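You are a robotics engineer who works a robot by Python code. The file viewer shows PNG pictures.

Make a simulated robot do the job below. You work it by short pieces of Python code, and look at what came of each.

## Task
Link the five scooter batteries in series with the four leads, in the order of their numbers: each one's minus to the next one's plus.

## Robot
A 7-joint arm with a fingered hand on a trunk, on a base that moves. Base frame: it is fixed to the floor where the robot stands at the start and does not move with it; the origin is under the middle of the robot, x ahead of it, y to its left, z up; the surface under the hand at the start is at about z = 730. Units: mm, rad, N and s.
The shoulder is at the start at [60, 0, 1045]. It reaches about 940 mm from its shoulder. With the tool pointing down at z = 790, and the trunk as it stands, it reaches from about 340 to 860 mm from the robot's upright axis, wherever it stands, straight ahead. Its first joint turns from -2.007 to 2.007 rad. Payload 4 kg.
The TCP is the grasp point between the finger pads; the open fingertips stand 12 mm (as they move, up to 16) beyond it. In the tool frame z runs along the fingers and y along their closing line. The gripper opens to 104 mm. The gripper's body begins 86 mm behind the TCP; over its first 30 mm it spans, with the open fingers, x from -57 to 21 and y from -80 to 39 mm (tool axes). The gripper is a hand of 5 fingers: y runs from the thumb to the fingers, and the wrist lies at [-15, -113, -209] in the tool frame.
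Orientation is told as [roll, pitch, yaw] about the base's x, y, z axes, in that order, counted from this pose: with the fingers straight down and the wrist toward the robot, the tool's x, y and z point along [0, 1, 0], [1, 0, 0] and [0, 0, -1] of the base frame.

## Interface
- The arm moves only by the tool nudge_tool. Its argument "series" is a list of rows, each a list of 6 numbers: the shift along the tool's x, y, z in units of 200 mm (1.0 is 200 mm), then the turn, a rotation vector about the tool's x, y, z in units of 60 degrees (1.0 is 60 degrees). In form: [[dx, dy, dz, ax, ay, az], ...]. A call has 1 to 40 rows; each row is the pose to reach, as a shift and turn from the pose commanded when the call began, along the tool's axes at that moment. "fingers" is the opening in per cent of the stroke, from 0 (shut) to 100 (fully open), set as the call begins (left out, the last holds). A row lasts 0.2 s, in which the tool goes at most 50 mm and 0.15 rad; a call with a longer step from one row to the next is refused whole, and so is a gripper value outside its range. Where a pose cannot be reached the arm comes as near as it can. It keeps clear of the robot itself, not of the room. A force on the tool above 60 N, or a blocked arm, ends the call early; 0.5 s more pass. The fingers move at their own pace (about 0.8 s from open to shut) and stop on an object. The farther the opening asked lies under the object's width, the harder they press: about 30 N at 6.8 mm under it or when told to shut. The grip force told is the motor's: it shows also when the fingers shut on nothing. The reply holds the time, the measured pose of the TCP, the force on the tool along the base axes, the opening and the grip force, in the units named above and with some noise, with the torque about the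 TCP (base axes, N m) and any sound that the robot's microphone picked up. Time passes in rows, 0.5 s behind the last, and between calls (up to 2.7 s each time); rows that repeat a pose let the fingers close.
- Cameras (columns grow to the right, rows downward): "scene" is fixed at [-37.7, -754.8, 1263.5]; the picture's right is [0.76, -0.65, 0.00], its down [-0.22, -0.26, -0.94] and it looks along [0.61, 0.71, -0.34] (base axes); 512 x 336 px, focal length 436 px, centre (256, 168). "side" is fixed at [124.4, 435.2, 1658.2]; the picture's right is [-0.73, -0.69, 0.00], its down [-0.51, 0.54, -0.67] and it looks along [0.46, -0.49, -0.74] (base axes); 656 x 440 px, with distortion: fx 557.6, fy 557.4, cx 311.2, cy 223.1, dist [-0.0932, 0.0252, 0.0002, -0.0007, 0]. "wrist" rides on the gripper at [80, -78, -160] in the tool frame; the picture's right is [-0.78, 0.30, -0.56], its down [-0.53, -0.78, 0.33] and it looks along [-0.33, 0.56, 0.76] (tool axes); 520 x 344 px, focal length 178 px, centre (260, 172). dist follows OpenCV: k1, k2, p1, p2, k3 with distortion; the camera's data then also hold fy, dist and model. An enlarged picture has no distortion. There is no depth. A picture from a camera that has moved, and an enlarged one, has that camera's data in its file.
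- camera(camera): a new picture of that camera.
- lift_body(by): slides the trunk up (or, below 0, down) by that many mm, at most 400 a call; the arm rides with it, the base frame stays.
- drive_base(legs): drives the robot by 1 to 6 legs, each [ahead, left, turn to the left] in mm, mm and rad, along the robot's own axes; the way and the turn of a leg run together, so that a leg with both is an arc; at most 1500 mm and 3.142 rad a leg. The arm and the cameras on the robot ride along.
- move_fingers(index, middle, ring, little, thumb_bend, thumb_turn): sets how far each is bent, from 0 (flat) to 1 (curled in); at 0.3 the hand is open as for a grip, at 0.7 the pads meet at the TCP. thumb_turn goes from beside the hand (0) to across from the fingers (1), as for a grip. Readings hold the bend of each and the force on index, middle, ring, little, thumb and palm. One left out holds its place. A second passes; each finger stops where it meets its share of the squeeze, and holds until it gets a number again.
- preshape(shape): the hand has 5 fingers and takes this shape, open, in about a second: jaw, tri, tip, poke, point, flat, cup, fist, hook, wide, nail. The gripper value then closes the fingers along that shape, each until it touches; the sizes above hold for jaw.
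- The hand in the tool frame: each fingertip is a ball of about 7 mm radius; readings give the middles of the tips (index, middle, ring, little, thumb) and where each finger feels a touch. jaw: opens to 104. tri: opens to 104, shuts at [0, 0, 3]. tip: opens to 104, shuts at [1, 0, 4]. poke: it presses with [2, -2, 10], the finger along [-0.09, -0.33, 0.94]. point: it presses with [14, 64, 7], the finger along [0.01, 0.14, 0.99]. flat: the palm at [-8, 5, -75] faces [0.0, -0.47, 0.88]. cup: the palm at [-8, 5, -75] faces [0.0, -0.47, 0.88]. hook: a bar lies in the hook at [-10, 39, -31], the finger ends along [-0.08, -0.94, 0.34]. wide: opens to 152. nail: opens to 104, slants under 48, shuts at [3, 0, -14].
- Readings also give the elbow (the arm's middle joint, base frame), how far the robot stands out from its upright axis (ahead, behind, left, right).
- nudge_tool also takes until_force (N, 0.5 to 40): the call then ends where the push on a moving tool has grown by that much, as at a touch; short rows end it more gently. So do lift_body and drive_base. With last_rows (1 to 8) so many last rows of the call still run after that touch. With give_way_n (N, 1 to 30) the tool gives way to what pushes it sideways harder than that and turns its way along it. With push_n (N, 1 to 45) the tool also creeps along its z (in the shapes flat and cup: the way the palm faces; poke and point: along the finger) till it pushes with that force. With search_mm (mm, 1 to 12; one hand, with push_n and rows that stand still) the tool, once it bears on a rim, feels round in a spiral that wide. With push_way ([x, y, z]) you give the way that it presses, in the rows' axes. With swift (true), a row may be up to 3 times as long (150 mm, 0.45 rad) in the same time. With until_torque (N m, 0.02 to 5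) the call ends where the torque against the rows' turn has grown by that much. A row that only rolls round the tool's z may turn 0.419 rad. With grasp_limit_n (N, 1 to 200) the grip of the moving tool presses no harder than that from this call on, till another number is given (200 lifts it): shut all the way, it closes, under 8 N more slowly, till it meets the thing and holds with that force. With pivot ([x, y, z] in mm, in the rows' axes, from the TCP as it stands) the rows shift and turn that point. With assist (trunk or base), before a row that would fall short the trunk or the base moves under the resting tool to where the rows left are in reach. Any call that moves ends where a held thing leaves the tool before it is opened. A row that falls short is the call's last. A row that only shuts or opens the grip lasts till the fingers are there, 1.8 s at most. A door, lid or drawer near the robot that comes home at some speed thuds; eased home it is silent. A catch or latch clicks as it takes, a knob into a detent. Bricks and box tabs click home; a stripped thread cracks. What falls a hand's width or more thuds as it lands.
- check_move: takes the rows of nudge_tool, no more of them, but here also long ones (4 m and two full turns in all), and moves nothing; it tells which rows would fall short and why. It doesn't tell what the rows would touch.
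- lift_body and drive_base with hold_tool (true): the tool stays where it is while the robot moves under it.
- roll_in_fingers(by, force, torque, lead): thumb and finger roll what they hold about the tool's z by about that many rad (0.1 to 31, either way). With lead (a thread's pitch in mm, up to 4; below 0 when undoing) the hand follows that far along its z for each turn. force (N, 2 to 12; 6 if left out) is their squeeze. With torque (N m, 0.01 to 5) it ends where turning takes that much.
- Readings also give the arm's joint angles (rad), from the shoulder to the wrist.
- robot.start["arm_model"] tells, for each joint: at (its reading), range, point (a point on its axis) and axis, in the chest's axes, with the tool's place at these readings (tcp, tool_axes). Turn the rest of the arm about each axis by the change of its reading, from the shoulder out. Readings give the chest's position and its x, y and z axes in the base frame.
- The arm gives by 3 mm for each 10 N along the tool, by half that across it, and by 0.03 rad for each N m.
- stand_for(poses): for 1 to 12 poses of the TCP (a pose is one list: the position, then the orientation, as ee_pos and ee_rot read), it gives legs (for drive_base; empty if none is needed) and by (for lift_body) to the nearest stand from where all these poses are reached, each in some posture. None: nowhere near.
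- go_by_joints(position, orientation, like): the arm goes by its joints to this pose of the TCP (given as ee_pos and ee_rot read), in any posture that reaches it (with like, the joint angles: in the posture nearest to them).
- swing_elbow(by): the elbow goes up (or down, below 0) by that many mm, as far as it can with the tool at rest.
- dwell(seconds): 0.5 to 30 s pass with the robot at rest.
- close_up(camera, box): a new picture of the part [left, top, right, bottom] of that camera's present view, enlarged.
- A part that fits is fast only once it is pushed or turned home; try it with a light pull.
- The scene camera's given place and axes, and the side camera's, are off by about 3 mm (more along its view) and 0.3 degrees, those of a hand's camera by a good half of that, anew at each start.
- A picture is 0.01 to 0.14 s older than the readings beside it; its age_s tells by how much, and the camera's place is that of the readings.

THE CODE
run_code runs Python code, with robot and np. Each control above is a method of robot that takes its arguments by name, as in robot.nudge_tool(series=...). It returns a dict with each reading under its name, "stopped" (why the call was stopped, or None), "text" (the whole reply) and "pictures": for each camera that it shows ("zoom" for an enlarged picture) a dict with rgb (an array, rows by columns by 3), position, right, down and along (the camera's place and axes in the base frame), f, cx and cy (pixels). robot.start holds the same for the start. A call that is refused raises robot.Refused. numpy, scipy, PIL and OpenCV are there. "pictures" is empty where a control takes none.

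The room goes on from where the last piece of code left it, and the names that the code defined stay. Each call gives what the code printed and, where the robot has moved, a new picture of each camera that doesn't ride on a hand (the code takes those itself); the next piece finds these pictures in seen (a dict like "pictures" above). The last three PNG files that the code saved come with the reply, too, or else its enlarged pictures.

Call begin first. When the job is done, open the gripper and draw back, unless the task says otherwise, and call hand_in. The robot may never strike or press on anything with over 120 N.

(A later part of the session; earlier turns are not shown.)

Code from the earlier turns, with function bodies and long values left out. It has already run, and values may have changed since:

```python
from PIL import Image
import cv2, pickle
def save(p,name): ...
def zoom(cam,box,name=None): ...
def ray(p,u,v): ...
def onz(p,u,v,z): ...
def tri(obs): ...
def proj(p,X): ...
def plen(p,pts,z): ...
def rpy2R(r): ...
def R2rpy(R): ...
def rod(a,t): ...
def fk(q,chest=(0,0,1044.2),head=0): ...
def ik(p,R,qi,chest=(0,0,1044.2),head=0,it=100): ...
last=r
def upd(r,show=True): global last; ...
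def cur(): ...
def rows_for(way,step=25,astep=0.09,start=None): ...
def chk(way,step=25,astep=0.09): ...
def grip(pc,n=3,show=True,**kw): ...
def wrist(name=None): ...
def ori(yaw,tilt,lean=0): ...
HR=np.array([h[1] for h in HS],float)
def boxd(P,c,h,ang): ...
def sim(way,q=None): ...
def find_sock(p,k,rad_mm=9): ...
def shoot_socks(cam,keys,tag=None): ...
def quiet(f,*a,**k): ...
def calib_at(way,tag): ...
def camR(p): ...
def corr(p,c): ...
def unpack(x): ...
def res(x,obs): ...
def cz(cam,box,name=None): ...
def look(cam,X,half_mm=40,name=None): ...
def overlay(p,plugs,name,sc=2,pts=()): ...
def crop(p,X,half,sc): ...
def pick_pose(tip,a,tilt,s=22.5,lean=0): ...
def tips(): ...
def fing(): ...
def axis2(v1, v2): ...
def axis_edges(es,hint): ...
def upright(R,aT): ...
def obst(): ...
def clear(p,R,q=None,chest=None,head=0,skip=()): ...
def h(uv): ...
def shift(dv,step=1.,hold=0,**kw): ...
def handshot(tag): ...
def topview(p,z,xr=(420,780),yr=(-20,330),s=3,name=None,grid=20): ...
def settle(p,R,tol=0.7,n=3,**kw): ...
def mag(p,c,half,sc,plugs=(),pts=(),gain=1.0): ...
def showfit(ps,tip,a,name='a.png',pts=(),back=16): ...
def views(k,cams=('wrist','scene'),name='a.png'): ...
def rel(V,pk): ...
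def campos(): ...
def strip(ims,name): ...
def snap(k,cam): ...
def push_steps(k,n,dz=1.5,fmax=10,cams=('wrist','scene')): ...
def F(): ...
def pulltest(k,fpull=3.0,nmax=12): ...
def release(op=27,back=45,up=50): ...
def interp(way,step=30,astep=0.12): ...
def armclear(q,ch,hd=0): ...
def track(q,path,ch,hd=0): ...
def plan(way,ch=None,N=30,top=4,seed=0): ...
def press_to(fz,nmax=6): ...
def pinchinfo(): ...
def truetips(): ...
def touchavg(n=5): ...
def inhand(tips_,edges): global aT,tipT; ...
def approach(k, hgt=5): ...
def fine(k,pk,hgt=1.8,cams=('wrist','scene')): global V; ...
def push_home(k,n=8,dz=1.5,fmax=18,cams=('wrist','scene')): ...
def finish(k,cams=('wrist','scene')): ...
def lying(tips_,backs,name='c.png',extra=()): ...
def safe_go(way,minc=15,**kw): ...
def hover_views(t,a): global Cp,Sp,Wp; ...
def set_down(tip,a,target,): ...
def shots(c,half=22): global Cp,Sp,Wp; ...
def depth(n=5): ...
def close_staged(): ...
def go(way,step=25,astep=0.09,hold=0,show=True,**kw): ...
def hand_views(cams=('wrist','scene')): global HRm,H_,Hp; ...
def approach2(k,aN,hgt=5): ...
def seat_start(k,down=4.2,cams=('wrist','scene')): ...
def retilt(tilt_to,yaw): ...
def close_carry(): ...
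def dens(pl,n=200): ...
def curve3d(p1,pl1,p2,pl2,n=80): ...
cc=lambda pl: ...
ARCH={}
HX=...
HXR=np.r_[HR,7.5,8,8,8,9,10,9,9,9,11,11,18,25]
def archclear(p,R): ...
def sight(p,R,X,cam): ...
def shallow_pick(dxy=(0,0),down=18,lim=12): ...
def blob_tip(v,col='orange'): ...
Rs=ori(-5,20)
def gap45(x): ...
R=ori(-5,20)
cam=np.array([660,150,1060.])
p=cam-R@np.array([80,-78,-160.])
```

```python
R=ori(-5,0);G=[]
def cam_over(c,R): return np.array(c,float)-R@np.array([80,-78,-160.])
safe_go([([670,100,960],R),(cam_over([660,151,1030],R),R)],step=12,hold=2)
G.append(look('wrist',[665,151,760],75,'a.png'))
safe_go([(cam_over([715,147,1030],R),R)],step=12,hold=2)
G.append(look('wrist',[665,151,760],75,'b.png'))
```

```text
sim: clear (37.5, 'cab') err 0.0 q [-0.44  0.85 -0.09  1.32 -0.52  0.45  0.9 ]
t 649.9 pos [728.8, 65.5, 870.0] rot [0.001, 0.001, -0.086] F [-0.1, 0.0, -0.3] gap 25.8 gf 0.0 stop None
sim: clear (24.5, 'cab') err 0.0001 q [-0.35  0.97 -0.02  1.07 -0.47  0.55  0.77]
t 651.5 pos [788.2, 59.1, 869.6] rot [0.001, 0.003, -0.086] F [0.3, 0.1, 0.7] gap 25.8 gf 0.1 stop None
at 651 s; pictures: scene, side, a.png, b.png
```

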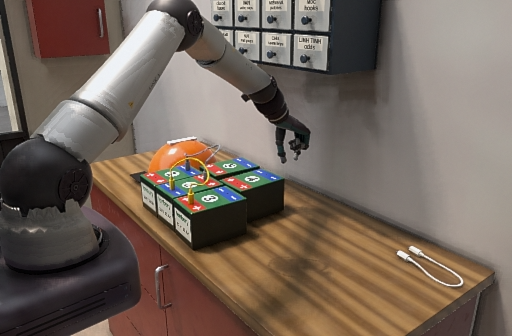

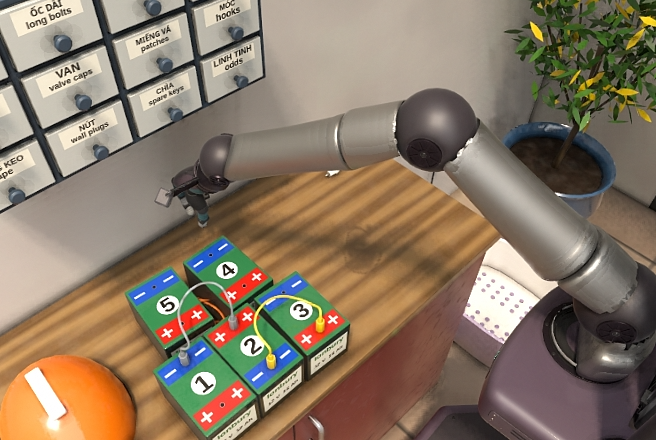

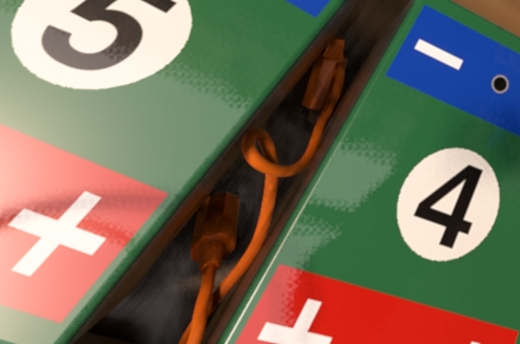

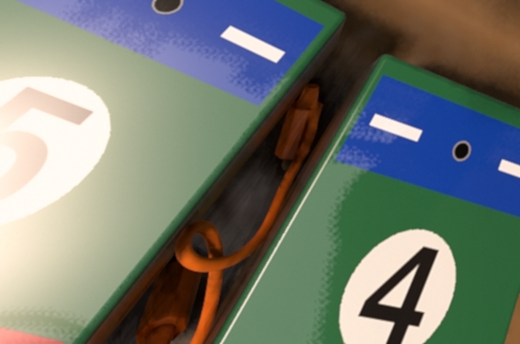

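```python
def bright(v,name,g=2.0,sc=2):
    im=cv2.resize(v['rgb'],None,fx=sc,fy=sc,interpolation=cv2.INTER_CUBIC);im=(255*(im/255.)**(1/g)).astype(np.uint8)
    for u in range(0,v['rgb'].shape[1],40): cv2.line(im,(u*sc,0),(u*sc,6),(255,255,0),1);cv2.putText(im,str(u),(u*sc-11,18),0,0.4,(255,255,0),1,cv2.LINE_AA)
    for w in range(0,v['rgb'].shape[0],40): cv2.line(im,(0,w*sc),(6,w*sc),(255,255,0),1);cv2.putText(im,str(w),(8,w*sc+4),0,0.4,(255,255,0),1,cv2.LINE_AA)
    Image.fromarray(im).save(name)
G2=look('wrist',[660,151,760],100);bright(G2,'b.png')
safe_go([([740,65,885],R),(cam_over([640,153,1045],R),R)],step=12,hold=2)
G1=look('wrist',[660,151,760],100);bright(G1,'a.png')
Sg=look('side',[650,150,790],40);bright(Sg,'c.png',1.6)
```

```text
sim: clear (39.8, 'cab') err 0.0 q [-0.48  0.78 -0.12  1.4  -0.51  0.44  0.91]
t 653.5 pos [709.7, 67.0, 885.5] rot [0.0, 0.0, -0.093] F [0.7, -0.2, -0.8] gap 25.8 gf 0.0 stop None
at 654 s; pictures: scene, side, b.png, a.png, c.png
```

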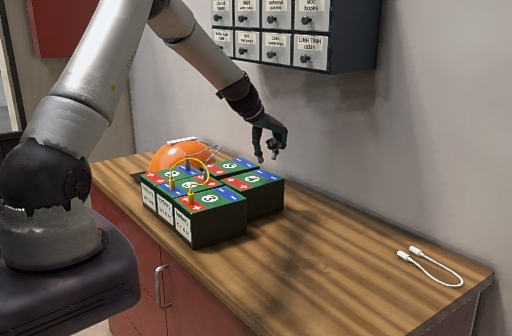

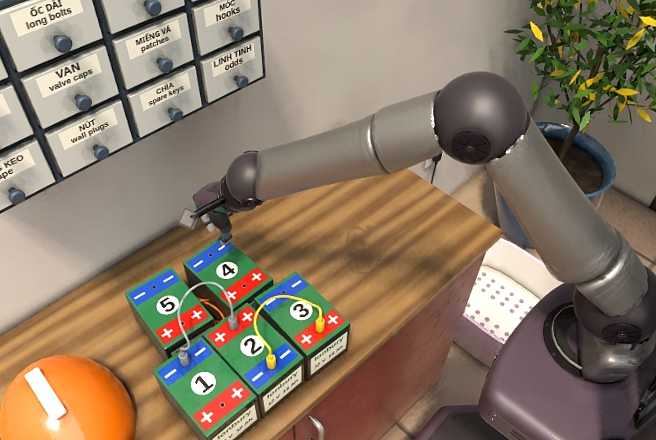

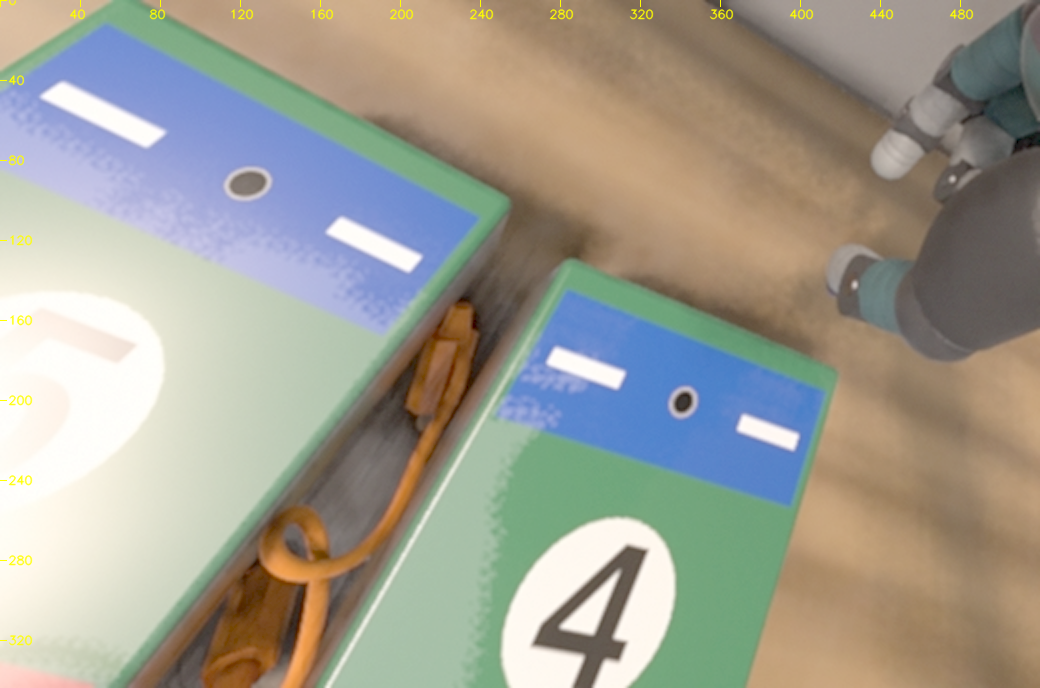

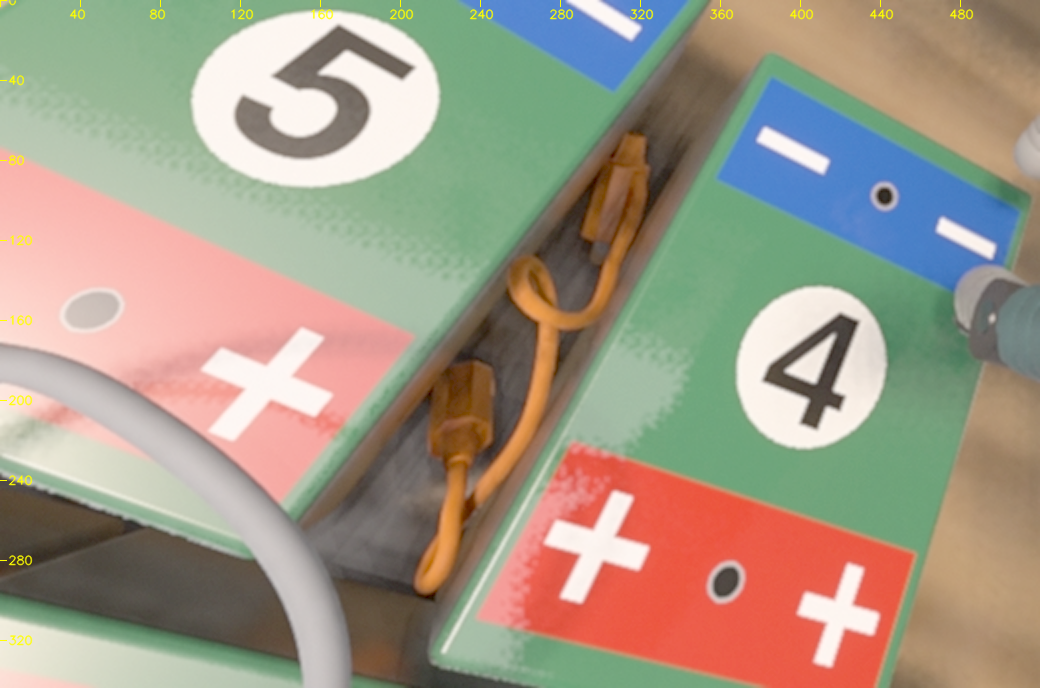

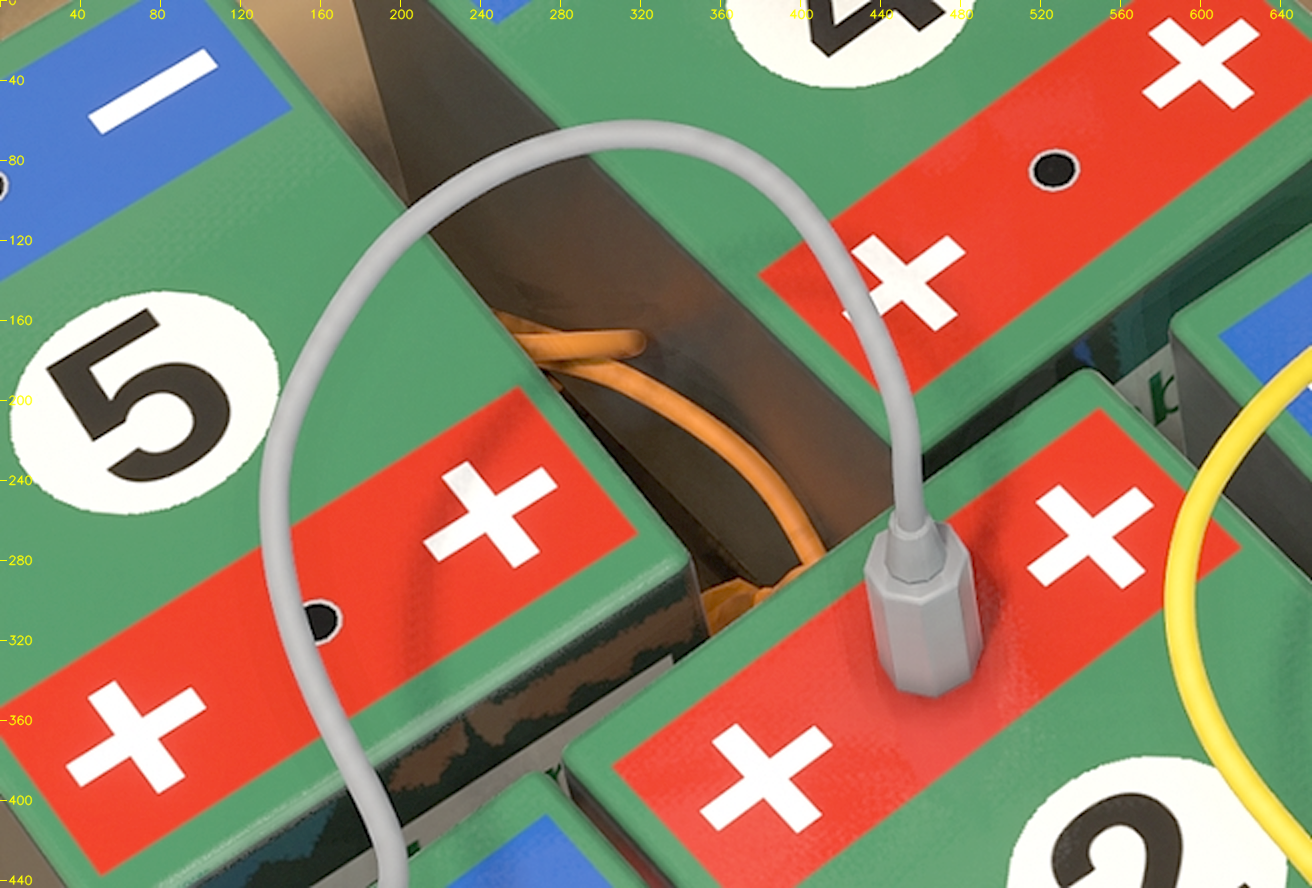

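```python
print(tri([(G1,263,130),(G2,147,255)]))
print(tri([(G1,285,161),(G2,157,287)]))
print(tri([(G1,317,68),(G2,230,152)]))
print(tri([(G1,229,230),(G2,117,335)]))
print(tri([(G1,263,130),(G2,147,255),(Sg,322,171)]))
Image.fromarray(cv2.resize(G1['rgb'],None,fx=2,fy=2,interpolation=cv2.INTER_CUBIC)).save('a.png')
Image.fromarray(cv2.resize(G2['rgb'],None,fx=2,fy=2,interpolation=cv2.INTER_CUBIC)).save('b.png')
Image.fromarray(cv2.resize(Sg['rgb'],None,fx=1.5,fy=1.5,interpolation=cv2.INTER_CUBIC)).save('c.png')
print(G1['f'],G2['f'],Sg['f'])
```

```text
(array([675.19, 159.61, 800.72]), [0.74, 0.74])
(array([664.54, 145.72, 805.65]), [1.71, 1.71])
(array([732.41, 152.11, 749.83]), [0.06, 0.06])
(array([628.23, 151.65, 743.83]), [1.67, 1.67])
(array([671.14, 153.63, 795.64]), [8.37, 6.37, 14.68])
400.0 306.0 3277.0
at 654 s; pictures: a.png, b.png, c.png
```

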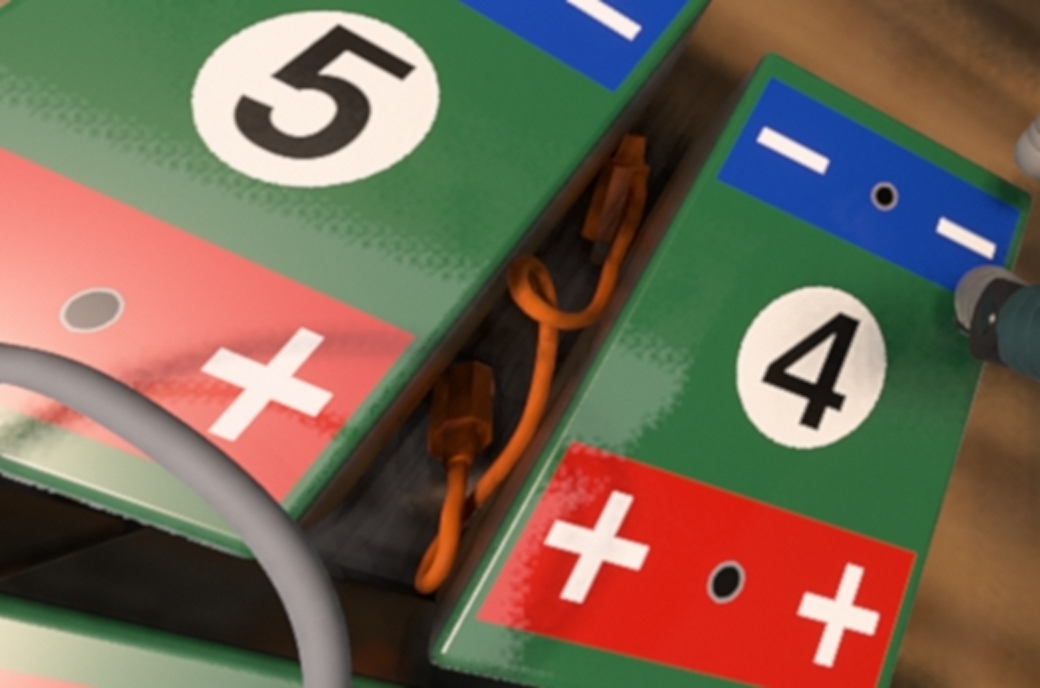

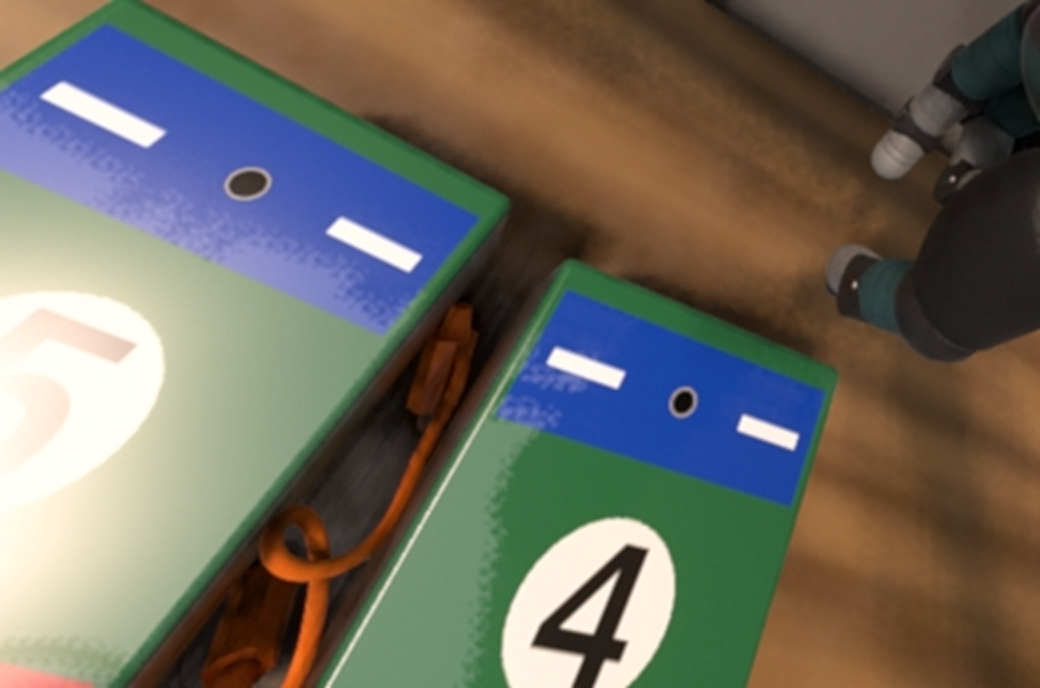

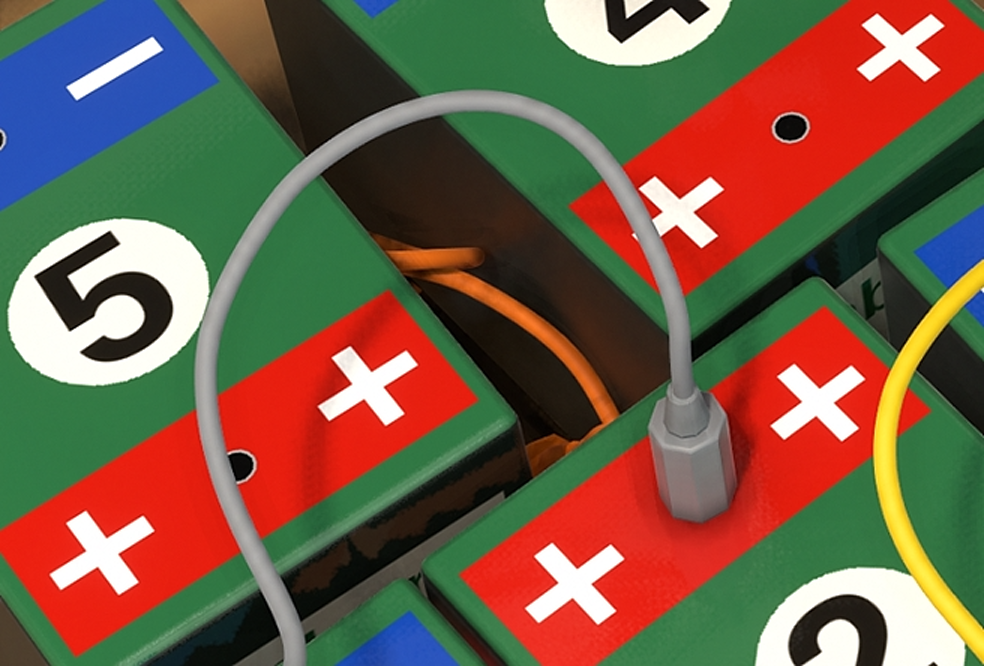

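```python
R=ori(-5,0)
X0=np.array([671,152,798.])
VV={}
for nm,c in [('A',(610,152,1018)),('B',(672,150,1018)),('C',(725,148,1018))]:
    p=cam_over(c,R);print(nm,p.round(),clear(p,R),archclear(p,R))
    safe_go([(p,R)],minc=8,hold=2)
    VV[nm]=look('wrist',X0,26,None)
    print(VV[nm]['f'])
for nm,fn in zip('ABC','abc'):
    im=(255*(VV[nm]['rgb']/255.)**(1/1.3)).astype(np.uint8)
    Image.fromarray(cv2.resize(im,None,fx=2,fy=2,interpolation=cv2.INTER_CUBIC)).save(fn+'.png')
```

```text
A [681.  66. 858.] (34.7, 'bat4') {'gray': 75, 'yellow': 100}
sim: clear (34.7, 'bat4') err 0.0 q [-0.55  0.77 -0.19  1.52 -0.57  0.34  1.03]
t 654.5 pos [680.9, 66.4, 858.3] rot [-0.002, -0.006, -0.086] F [0.1, 0.0, 0.7] gap 25.8 gf 0.0 stop None
1063.3
B [743.  64. 858.] (38.4, 'bat4') {'gray': 97, 'yellow': 145}
sim: clear (34.8, 'bat4') err 0.0 q [-0.42  0.89 -0.08  1.27 -0.53  0.45  0.89]
t 655.7 pos [742.1, 62.9, 857.6] rot [-0.001, 0.003, -0.083] F [-0.6, 0.6, 0.2] gap 25.8 gf 0.1 stop None
1055.1
C [796.  62. 858.] (24.8, 'cab') {'gray': 123, 'yellow': 183}
sim: clear (24.8, 'cab') err 0.0001 q [-0.34  1.03 -0.01  1.01 -0.48  0.56  0.77]
t 656.9 pos [795.5, 62.2, 858.3] rot [0.005, 0.001, -0.093] F [-0.5, 0.2, 0.7] gap 25.8 gf 0.1 stop None
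934.4
at 657 s; pictures: scene, side, a.png, b.png, c.png
```

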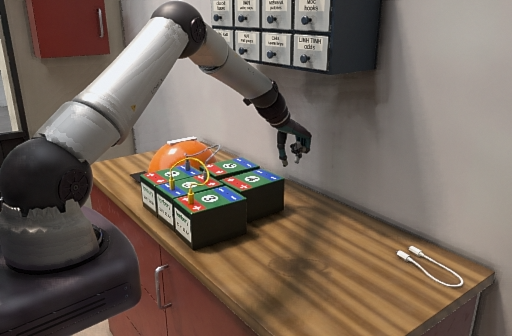

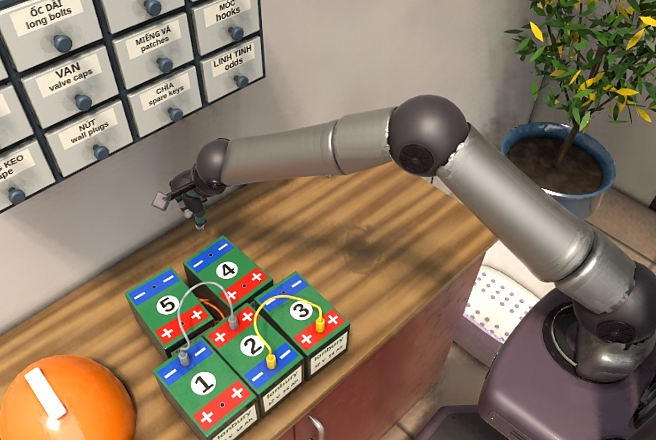

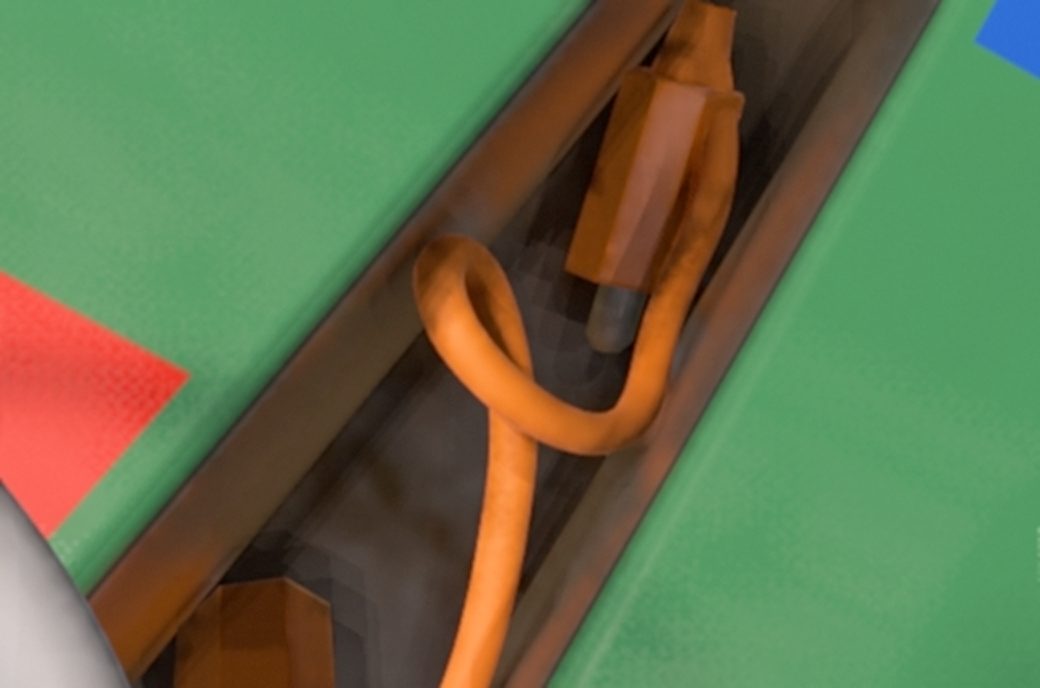

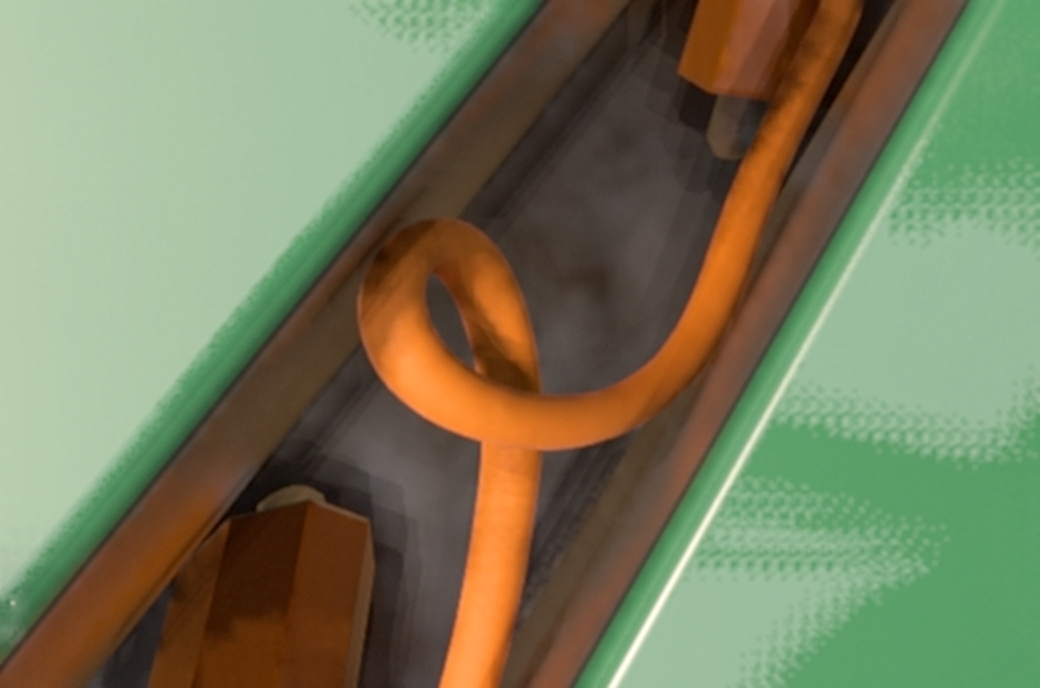

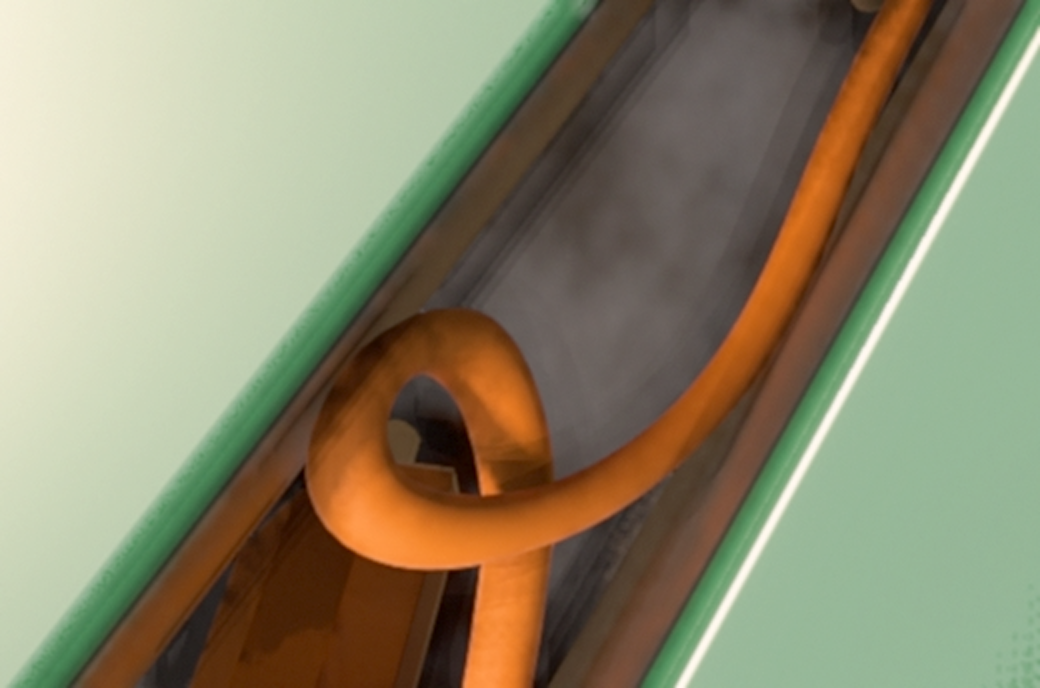

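```python
A_=np.array([(512,470),(512,420),(505,340),(485,280),(458,255),(438,280),(452,325),(500,385),(550,420),(600,435),(638,410),(658,340),(695,240)])/2
B_=np.array([(510,460),(508,370),(495,305),(470,260),(440,245),(405,265),(392,310),(410,365),(460,405),(530,422),(600,412),(665,375),(710,310),(745,220),(790,110)])/2
C_=np.array([(512,580),(518,470),(505,400),(475,350),(440,338),(395,360),(355,420),(348,480),(385,525),(450,535),(530,520),(620,480),(710,400),(780,290),(840,160)])/2
P1=curve3d(VV['A'],A_,VV['C'],C_,n=80);P2=curve3d(VV['A'],A_,VV['B'],B_,n=80)
print(P1[::4].round(1));print(P2[::4].round(1))
print(gap45(670))
```

```text
[[660.8 147.1 793. ]
 [664.  148.7 792.7]
 [666.8 150.5 793.9]
 [669.5 152.4 795.2]
 [672.  154.5 796.5]
 [674.  157.  798.4]
 [674.5 159.8 801.6]
 [672.4 160.9 802. ]
 [670.4 160.6 806. ]
 [667.7 158.3 806.8]
 [666.1 155.6 806.5]
 [665.1 152.7 804.2]
 [665.  149.6 801.1]
 [665.3 146.3 797.6]
 [666.3 143.8 794.8]
 [667.6 141.9 790.5]
 [669.9 140.4 789. ]
 [672.  139.7 784.2]
 [674.3 139.  778.7]
 [677.2 138.9 774.7]
 [680.4 139.  770.4]
 [684.2 139.5 768. ]
 [685.5 140.6 776.5]
 [686.8 141.6 784.7]
 [688.  142.5 792.4]]
[[662.9 147.3 787.6]
 [664.7 149.1 793.2]
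 [667.9 151.  792.8]
 [670.2 152.9 795.4]
 [673.2 155.2 794.6]
 [674.9 157.6 797.5]
 [675.8 160.7 798.5]
 [674.6 161.2 794.4]
 [671.5 160.8 804.9]
 [668.8 158.9 805.3]
 [667.  156.3 804.7]
 [666.  153.4 802.5]
 [666.  150.3 798.1]
 [666.6 147.  792.8]
 [668.  143.5 788.1]
 [670.6 141.3 779.2]
 [673.8 139.9 771.7]
 [677.6 138.2 766.6]
 [677.2 139.7 781.3]
 [681.2 140.  777.6]
 [685.2 140.7 777.6]
 [689.2 141.2 777.6]
 [693.4 141.8 777.5]]
(135.88608, 163.7625)
at 657 s; pictures: none, as the robot has not moved
```

```python
print(HR); print(HXR); print(obst())
print({k:v.round() for k,v in ARCH.items()})
c0=np.array([669.5,153.2,800.])
for tilt in (0,5,10):
  for lean in (-20,-15,-10,0,10):
    R=ori(-7,tilt,lean);p=c0-R@np.array([0,0,4.5])
    P=p+HX@R.T;o=obst()
    print(tilt,lean,(R[:,2]).round(2),'b4',(boxd(P,*o['bat4'])-HXR).min().round(1),'b5',(boxd(P,*o['bat5'])-HXR).min().round(1),archclear(p,R),clear(p,R))
```

```text
[10. 11. 11. 13. 11. 14. 17. 11. 10. 11. 10. 11. 10. 12. 10. 18. 18. 18. 42. 42. 48. 22. 12.]
[10.  11.  11.  13.  11.  14.  17.  11.  10.  11.  10.  11.  10.  12.  10.  18.  18.  18.  42.  42.  48.  22.  12.   7.5  8.   8.   8.   9.  10.   9.   9.
  9.  11.  11.  18.  25. ]
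{'bat1': ((np.float64(526.6039487759757), np.float64(262.3609161946235), 779.3), (76, 50, 49.0), np.float64(-0.05759191751161043)), 'bat2': ((np.float64(520.3182159991871), np.float64(161.78796587250014), 779.3), (76, 50, 49.0), np.float64(3.080815628641631)), 'bat3': ((np.float64(509.3842401034708), np.float64(55.05732398030245), 779.3), (76, 50, 49.0), np.float64(-0.1114699874747069)), 'bat4': ((np.float64(671.2327611076192), np.float64(86.83371534002305), 779.3), (76, 50, 49.0), np.float64(-0.03847266094321737)), 'bat5': ((np.float64(688.928665603331), np.float64(210.8437140815626), 779.3), (76, 50, 49.0), np.float64(-0.12463351607716878)), 'table': ((660, 150, 365.15), (255, 660, 365.15), -0.075), 'wall': ((1012, 150, 1000), (100, 2000, 1000), -0.075), 'cab': ((845, 294, 1420), (95, 405, 300), -0.075)}
{'gray': array([[572., 254., 869.],
       [570., 252., 870.],
       [570., 251., 874.],
       [568., 251., 876.],
       [567., 252., 878.],
       [567., 250., 881.],
       [568., 250., 879.],
       [570., 247., 879.],
       [571., 247., 877.],
       [574., 245., 877.],
       [575., 245., 875.],
       [578., 244., 875.],
       [581., 243., 876.],
       [583., 242., 876.],
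       [586., 241., 877.],
       [587., 241., 876.],
       [589., 240., 876.],
       [592., 239., 877.],
       [595., 238., 878.],
       [595., 238., 877.],
       [598., 237., 878.],
       [600., 236., 879.],
       [603., 235., 880.],
       [605., 234., 881.],
       [607., 233., 882.],
       [608., 233., 881.],
       [610., 231., 883.],
       [612., 230., 884.],
       [614., 229., 885.],
       [616., 227., 887.],
       [618., 226., 888.],
       [620., 225., 889.],
       [620., 224., 889.],
       [622., 223., 890.],
       [623., 221., 892.],
       [625., 219., 893.],
       [626., 217., 894.],
       [628., 215., 895.],
       [629., 213., 896.],
       [631., 211., 898.],
       [632., 209., 899.],
       [633., 207., 900.],
       [634., 204., 901.],
       [634., 202., 902.],
       [634., 199., 903.],
       [634., 197., 904.],
       [635., 194., 905.],
       [635., 192., 906.],
       [634., 189., 907.],
       [633., 187., 908.],
       [633., 184., 908.],
       [631., 182., 909.],
       [630., 179., 911.],
       [629., 177., 912.],
       [628., 175., 913.],
       [626., 173., 913.],
       [624., 171., 914.],
       [622., 169., 914.],
       [621., 166., 913.],
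       [621., 163., 912.],
       [619., 161., 911.],
       [617., 159., 911.],
       [615., 158., 910.],
       [613., 156., 909.],
       [611., 154., 909.],
       [608., 153., 908.],
       [606., 151., 907.],
       [604., 150., 907.],
       [601., 149., 906.],
       [599., 149., 904.],
       [597., 148., 903.],
       [594., 148., 902.],
       [592., 148., 900.],
       [592., 148., 900.],
       [589., 148., 899.],
       [587., 148., 897.],
       [584., 148., 896.],
       [582., 149., 894.],
       [582., 149., 894.],
       [580., 150., 892.],
       [579., 151., 891.],
       [577., 152., 889.],
       [575., 154., 887.],
       [575., 153., 887.],
       [573., 154., 884.],
       [572., 155., 882.],
       [571., 156., 879.],
       [571., 156., 878.],
       [570., 157., 876.],
       [569., 158., 873.],
       [570., 157., 871.],
       [569., 158., 868.],
       [567., 160., 866.]]), 'yellow': array([[469., 164., 873.],
       [470., 164., 876.],
       [472., 164., 879.],
       [471., 165., 881.],
       [472., 165., 884.],
       [473., 165., 886.],
       [475., 164., 888.],
       [477., 164., 889.],
       [479., 164., 890.],
       [481., 164., 892.],
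       [483., 164., 893.],
       [485., 164., 894.],
       [488., 164., 895.],
       [490., 164., 896.],
       [492., 163., 897.],
       [494., 163., 898.],
       [496., 162., 899.],
       [498., 162., 900.],
       [500., 161., 900.],
       [503., 160., 901.],
       [505., 159., 901.],
       [507., 158., 902.],
       [509., 156., 902.],
       [511., 155., 903.],
       [512., 153., 904.],
       [514., 151., 905.],
       [515., 150., 905.],
       [517., 148., 906.],
       [519., 146., 906.],
       [520., 143., 905.],
       [521., 140., 905.],
       [522., 138., 905.],
       [523., 135., 905.],
       [524., 133., 905.],
       [525., 131., 907.],
       [525., 128., 906.],
       [525., 126., 907.],
       [525., 123., 907.],
       [525., 120., 905.],
       [524., 118., 907.],
       [524., 115., 906.],
       [525., 112., 905.],
       [525., 109., 904.],
       [525., 106., 902.],
       [526., 105., 900.],
       [527., 105., 898.],
       [528., 104., 896.],
       [529., 103., 894.],
       [530., 102., 892.],
       [532., 101., 890.],
       [533., 100., 887.],
       [532.,  97., 886.],
       [532.,  94., 884.],
       [531.,  92., 883.],
       [529.,  90., 884.],
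       [527.,  88., 884.],
       [527.,  85., 883.],
       [525.,  83., 884.],
       [524.,  81., 883.],
       [523.,  78., 881.],
       [521.,  76., 879.],
       [520.,  74., 877.],
       [519.,  72., 875.],
       [517.,  70., 874.],
       [515.,  69., 874.],
       [513.,  67., 873.],
       [511.,  65., 873.],
       [509.,  64., 872.],
       [507.,  63., 871.],
       [504.,  62., 870.],
       [502.,  60., 869.],
       [500.,  59., 869.],
       [498.,  58., 868.],
       [495.,  58., 869.],
       [492.,  57., 869.],
       [489.,  56., 870.],
       [487.,  55., 869.],
       [484.,  55., 870.],
       [482.,  54., 870.],
       [479.,  54., 871.],
       [475.,  54., 873.],
       [472.,  54., 874.],
       [472.,  54., 876.],
       [469.,  55., 876.],
       [467.,  57., 876.],
       [464.,  59., 876.],
       [462.,  60., 875.],
       [463.,  60., 875.],
       [461.,  60., 872.],
       [460.,  60., 869.],
       [461.,  60., 867.]])}
0 -20 [ 0.34 -0.04 -0.94] b4 1.1 b5 -3.4 {'gray': -30, 'yellow': -11} (-12.9, 'plug2+')
0 -15 [ 0.26 -0.03 -0.97] b4 1.4 b5 -3.4 {'gray': -28, 'yellow': 4} (-4.4, 'plug2+')
0 -10 [ 0.17 -0.02 -0.98] b4 1.5 b5 -3.4 {'gray': -27, 'yellow': 18} (-3.4, 'bat5')
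0 0 [ 0.  0. -1.] b4 0.9 b5 -3.4 {'gray': -18, 'yellow': 47} (-3.4, 'bat5')
0 10 [-0.17  0.02 -0.98] b4 -0.6 b5 -3.5 {'gray': -4, 'yellow': 76} (-3.4, 'bat5')
5 -20 [ 0.35  0.04 -0.94] b4 -1.5 b5 -1.7 {'gray': -27, 'yellow': -17} (-11.8, 'plug2+')
5 -15 [ 0.27  0.06 -0.96] b4 -1.1 b5 -1.7 {'gray': -25, 'yellow': -3} (-3.8, 'plug2+')
5 -10 [ 0.18  0.07 -0.98] b4 -0.9 b5 -1.7 {'gray': -24, 'yellow': 12} (-1.7, 'bat5')
5 0 [ 0.01  0.09 -1.  ] b4 -1.4 b5 -1.7 {'gray': -13, 'yellow': 43} (-1.7, 'bat5')
5 10 [-0.16  0.11 -0.98] b4 -2.9 b5 -1.7 {'gray': 1, 'yellow': 72} (-2.9, 'bat4')
10 -20 [ 0.36  0.13 -0.93] b4 -3.5 b5 0.0 {'gray': -19, 'yellow': -22} (-7.5, 'plug2+')
10 -15 [ 0.27  0.14 -0.95] b4 -3.0 b5 0.0 {'gray': -18, 'yellow': -7} (-3.0, 'bat4')
10 -10 [ 0.19  0.15 -0.97] b4 -2.8 b5 -0.0 {'gray': -16, 'yellow': 8} (-2.8, 'bat4')
10 0 [ 0.02  0.17 -0.98] b4 -3.1 b5 -0.0 {'gray': -7, 'yellow': 39} (-3.1, 'bat4')
10 10 [-0.15  0.19 -0.97] b4 -4.5 b5 -0.0 {'gray': 7, 'yellow': 69} (-4.5, 'bat4')
at 657 s; pictures: none, as the robot has not moved
```

```python
Rg=ori(-7,6,12);pg=c0-Rg@np.array([0,0,4.5])
p,R=cur()
way=[(np.array([740,100,865.]),ori(-6,3,4)),(pg+[0,0,45],Rg)]
for w in way: print(clear(*w),archclear(*w))
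safe_go(way,minc=5,hold=3,step=15)
print(last['fingertips'][0],last['fingertips'][4],[t.round(1) for t in truetips()])
Wp=look('wrist',c0+[0,0,15],45,'a.png');Sp=look('side',c0+[0,0,25],50,'b.png');Cp=look('scene',c0+[0,0,50],80,'c.png')
```

```text
(42.5, 'bat4') {'gray': 91, 'yellow': 152}
(22.6, 'bat5') {'gray': 12, 'yellow': 97}
sim: clear (22.6, 'bat5') err 0.0 q [-0.47  0.88  0.05  1.27 -0.38  0.62  0.94]
t 659.8 pos [671.0, 151.2, 848.3] rot [0.103, 0.208, -0.12] F [-0.1, -0.5, -0.4] gap 25.8 gf 0.1 stop None
[0.2, 19.4, 4.0] [-0.1, -21.6, 2.3] [array([688. , 150. , 838.8]), array([650. , 154.1, 848.6])]
at 660 s; pictures: scene, side, a.png, b.png, c.png
```

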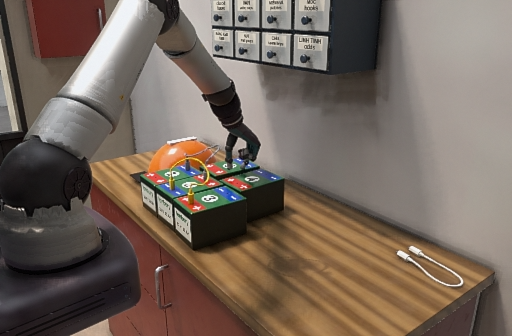

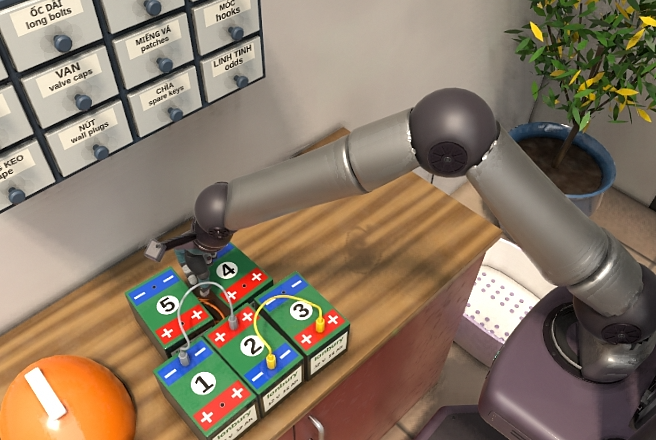

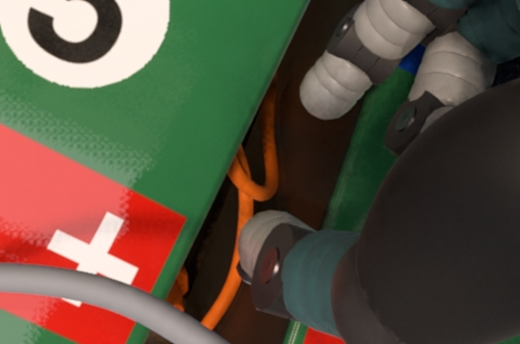

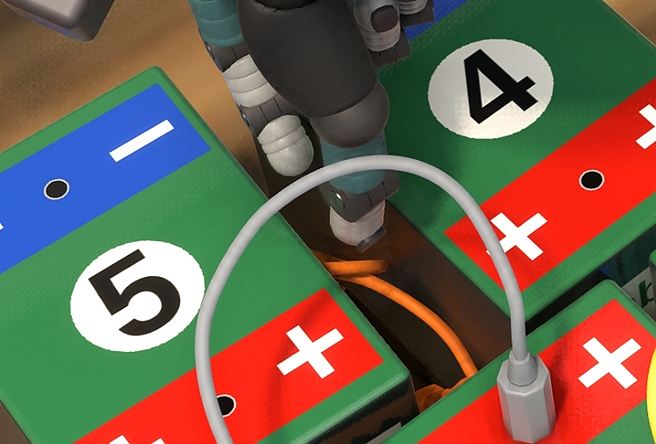

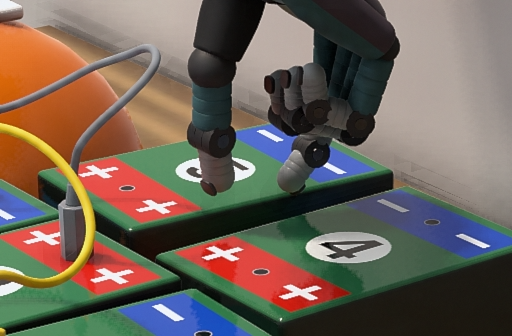

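```python
shift([0,0.5,-26],step=3,hold=2,until_force=2.5)
print(last['finger forces'],last.get('touch'),[t.round(1) for t in truetips()])
Wp=look('wrist',c0+[0,0,15],40,'a.png');Sp=look('side',c0+[0,0,25],50,'b.png');Cp=look('scene',c0+[0,0,50],80,'c.png')
```

```text
t 662.2 pos [671.5, 151.8, 821.7] rot [0.103, 0.208, -0.119] F [-0.2, -0.4, 0.0] gap 25.8 gf 0.0 stop None
[0.0, 0.1, 0.0, 0.0, 0.0, 0.0] None [array([688.5, 150.6, 812.2]), array([650.5, 154.6, 822. ])]
at 662 s; pictures: scene, side, a.png, b.png, c.png
```

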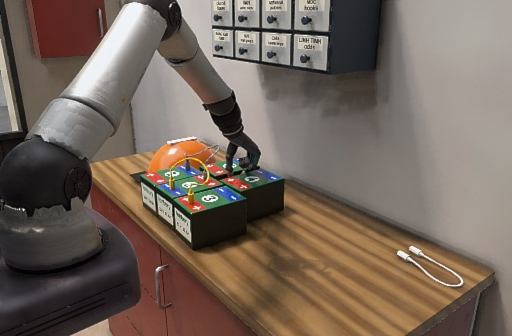

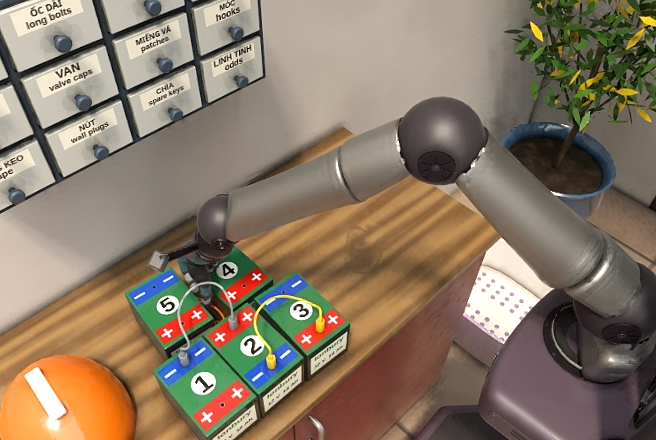

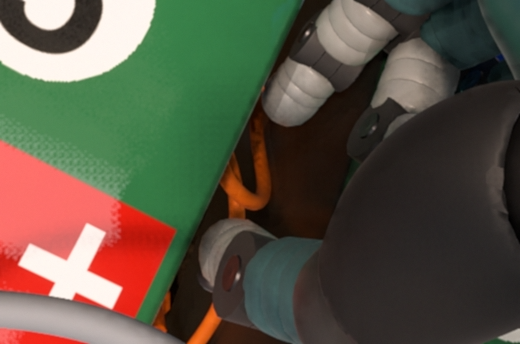

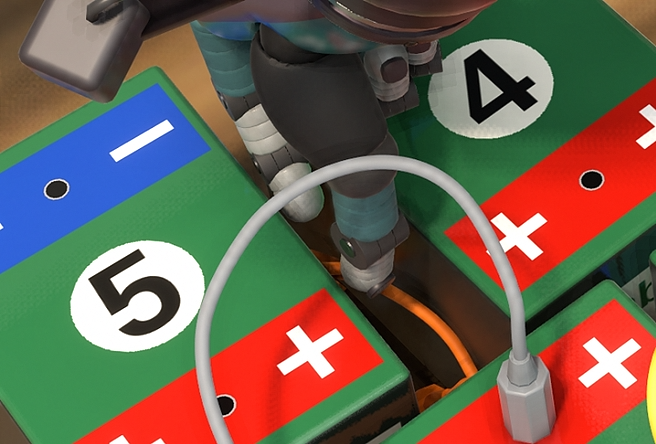

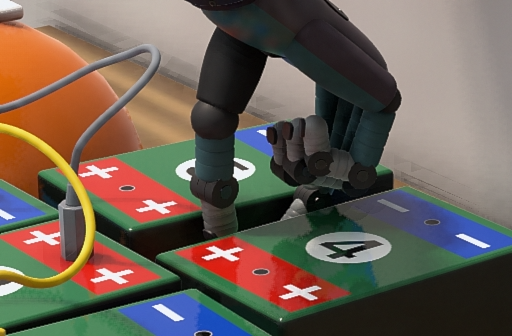

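```python
shift([0,0.8,-17],step=2,hold=2,until_force=2.5)
print(last['finger forces'],last.get('touch'),[t.round(1) for t in truetips()])
Wp=look('wrist',c0+[0,0,15],40,'a.png');Sp=look('side',c0+[0,0,25],50,'b.png');Cp=look('scene',c0+[0,0,50],80,'c.png')
```

```text
t 664.1 pos [671.9, 152.6, 813.6] rot [0.102, 0.206, -0.123] F [0.0, -0.7, 0.8] gap 26.1 gf 0.0 stop stopped in row 7: the force on the tool changed by as much as was asked; the commanded pose now lies on the row's line, as far along as the tool got
[0.0, 1.0, 0.0, 0.1, 0.1, 0.0] [None, [-11.3, 33.6, -22.8], None, None, None] [array([688.9, 151.3, 804.2]), array([650.9, 155.5, 813.9])]
at 664 s; pictures: scene, side, a.png, b.png, c.png
```

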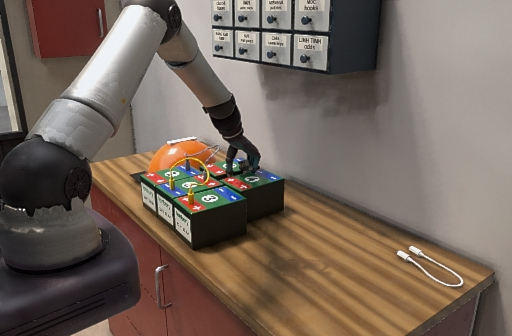

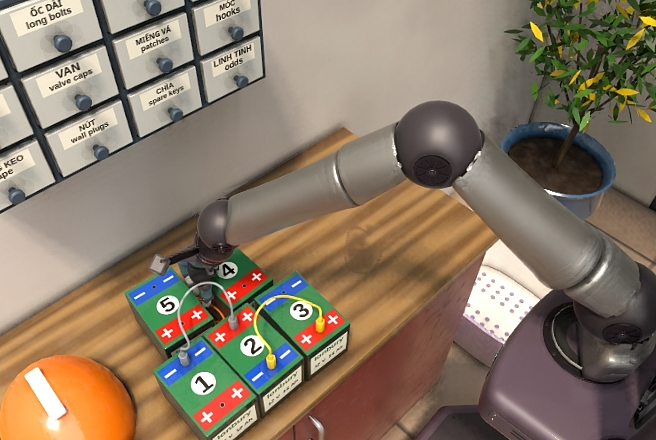

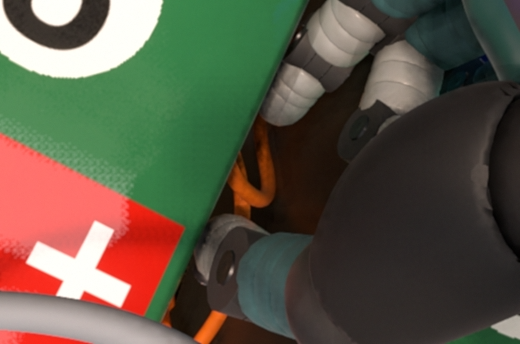

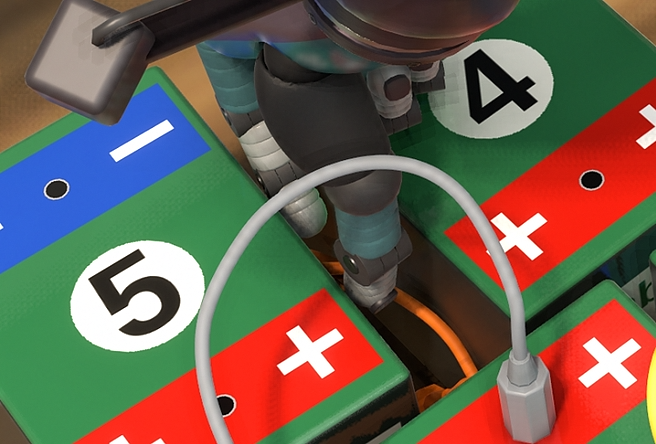

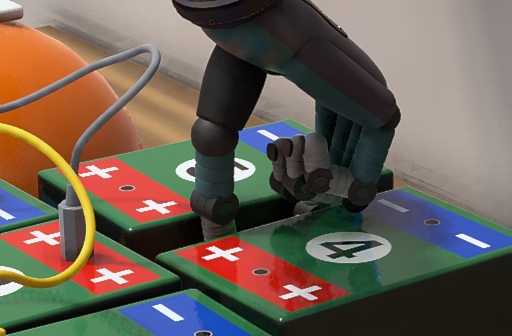

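```python
p,R=cur();m=p+R@np.array([0,0,4.5])
R2=ori(-7,3,3);p2=m+[0,0,1]-R2@np.array([0,0,4.5])
go([(p2,R2)],step=2,astep=0.025,hold=1,until_force=2.5)
print(last['finger forces'],last.get('touch'),[t.round(1) for t in truetips()])
shift([0,0.5,-10],step=1.5,hold=2,until_force=2.5)
print(last['finger forces'],last.get('touch'),[t.round(1) for t in truetips()])
Wp=look('wrist',c0+[0,0,15],40,'a.png');Sp=look('side',c0+[0,0,25],50,'b.png');Cp=look('scene',c0+[-20,0,70],80,'c.png')
```

```text
t 666.0 pos [670.5, 152.7, 816.5] rot [0.052, 0.055, -0.116] F [0.3, -0.3, -0.3] gap 26.2 gf 0.0 stop None
[0.0, 0.1, 0.0, 0.0, 0.0, 0.0] None [array([688.7, 151.1, 809.7]), array([649.7, 155.2, 813.5])]
t 668.3 pos [670.5, 153.8, 806.8] rot [0.051, 0.053, -0.116] F [0.9, 0.0, 1.7] gap 26.2 gf 0.0 stop stopped in row 9: the force on the tool changed by as much as was asked; the commanded pose now lies on the row's line, as far along as the tool got
[0.0, 0.8, 0.0, 0.1, 0.0, 0.0] [None, [-13.0, 31.9, -22.7], None, None, None] [array([688.7, 152.2, 800. ]), array([649.7, 156.3, 803.8])]
at 668 s; pictures: scene, side, a.png, b.png, c.png
```

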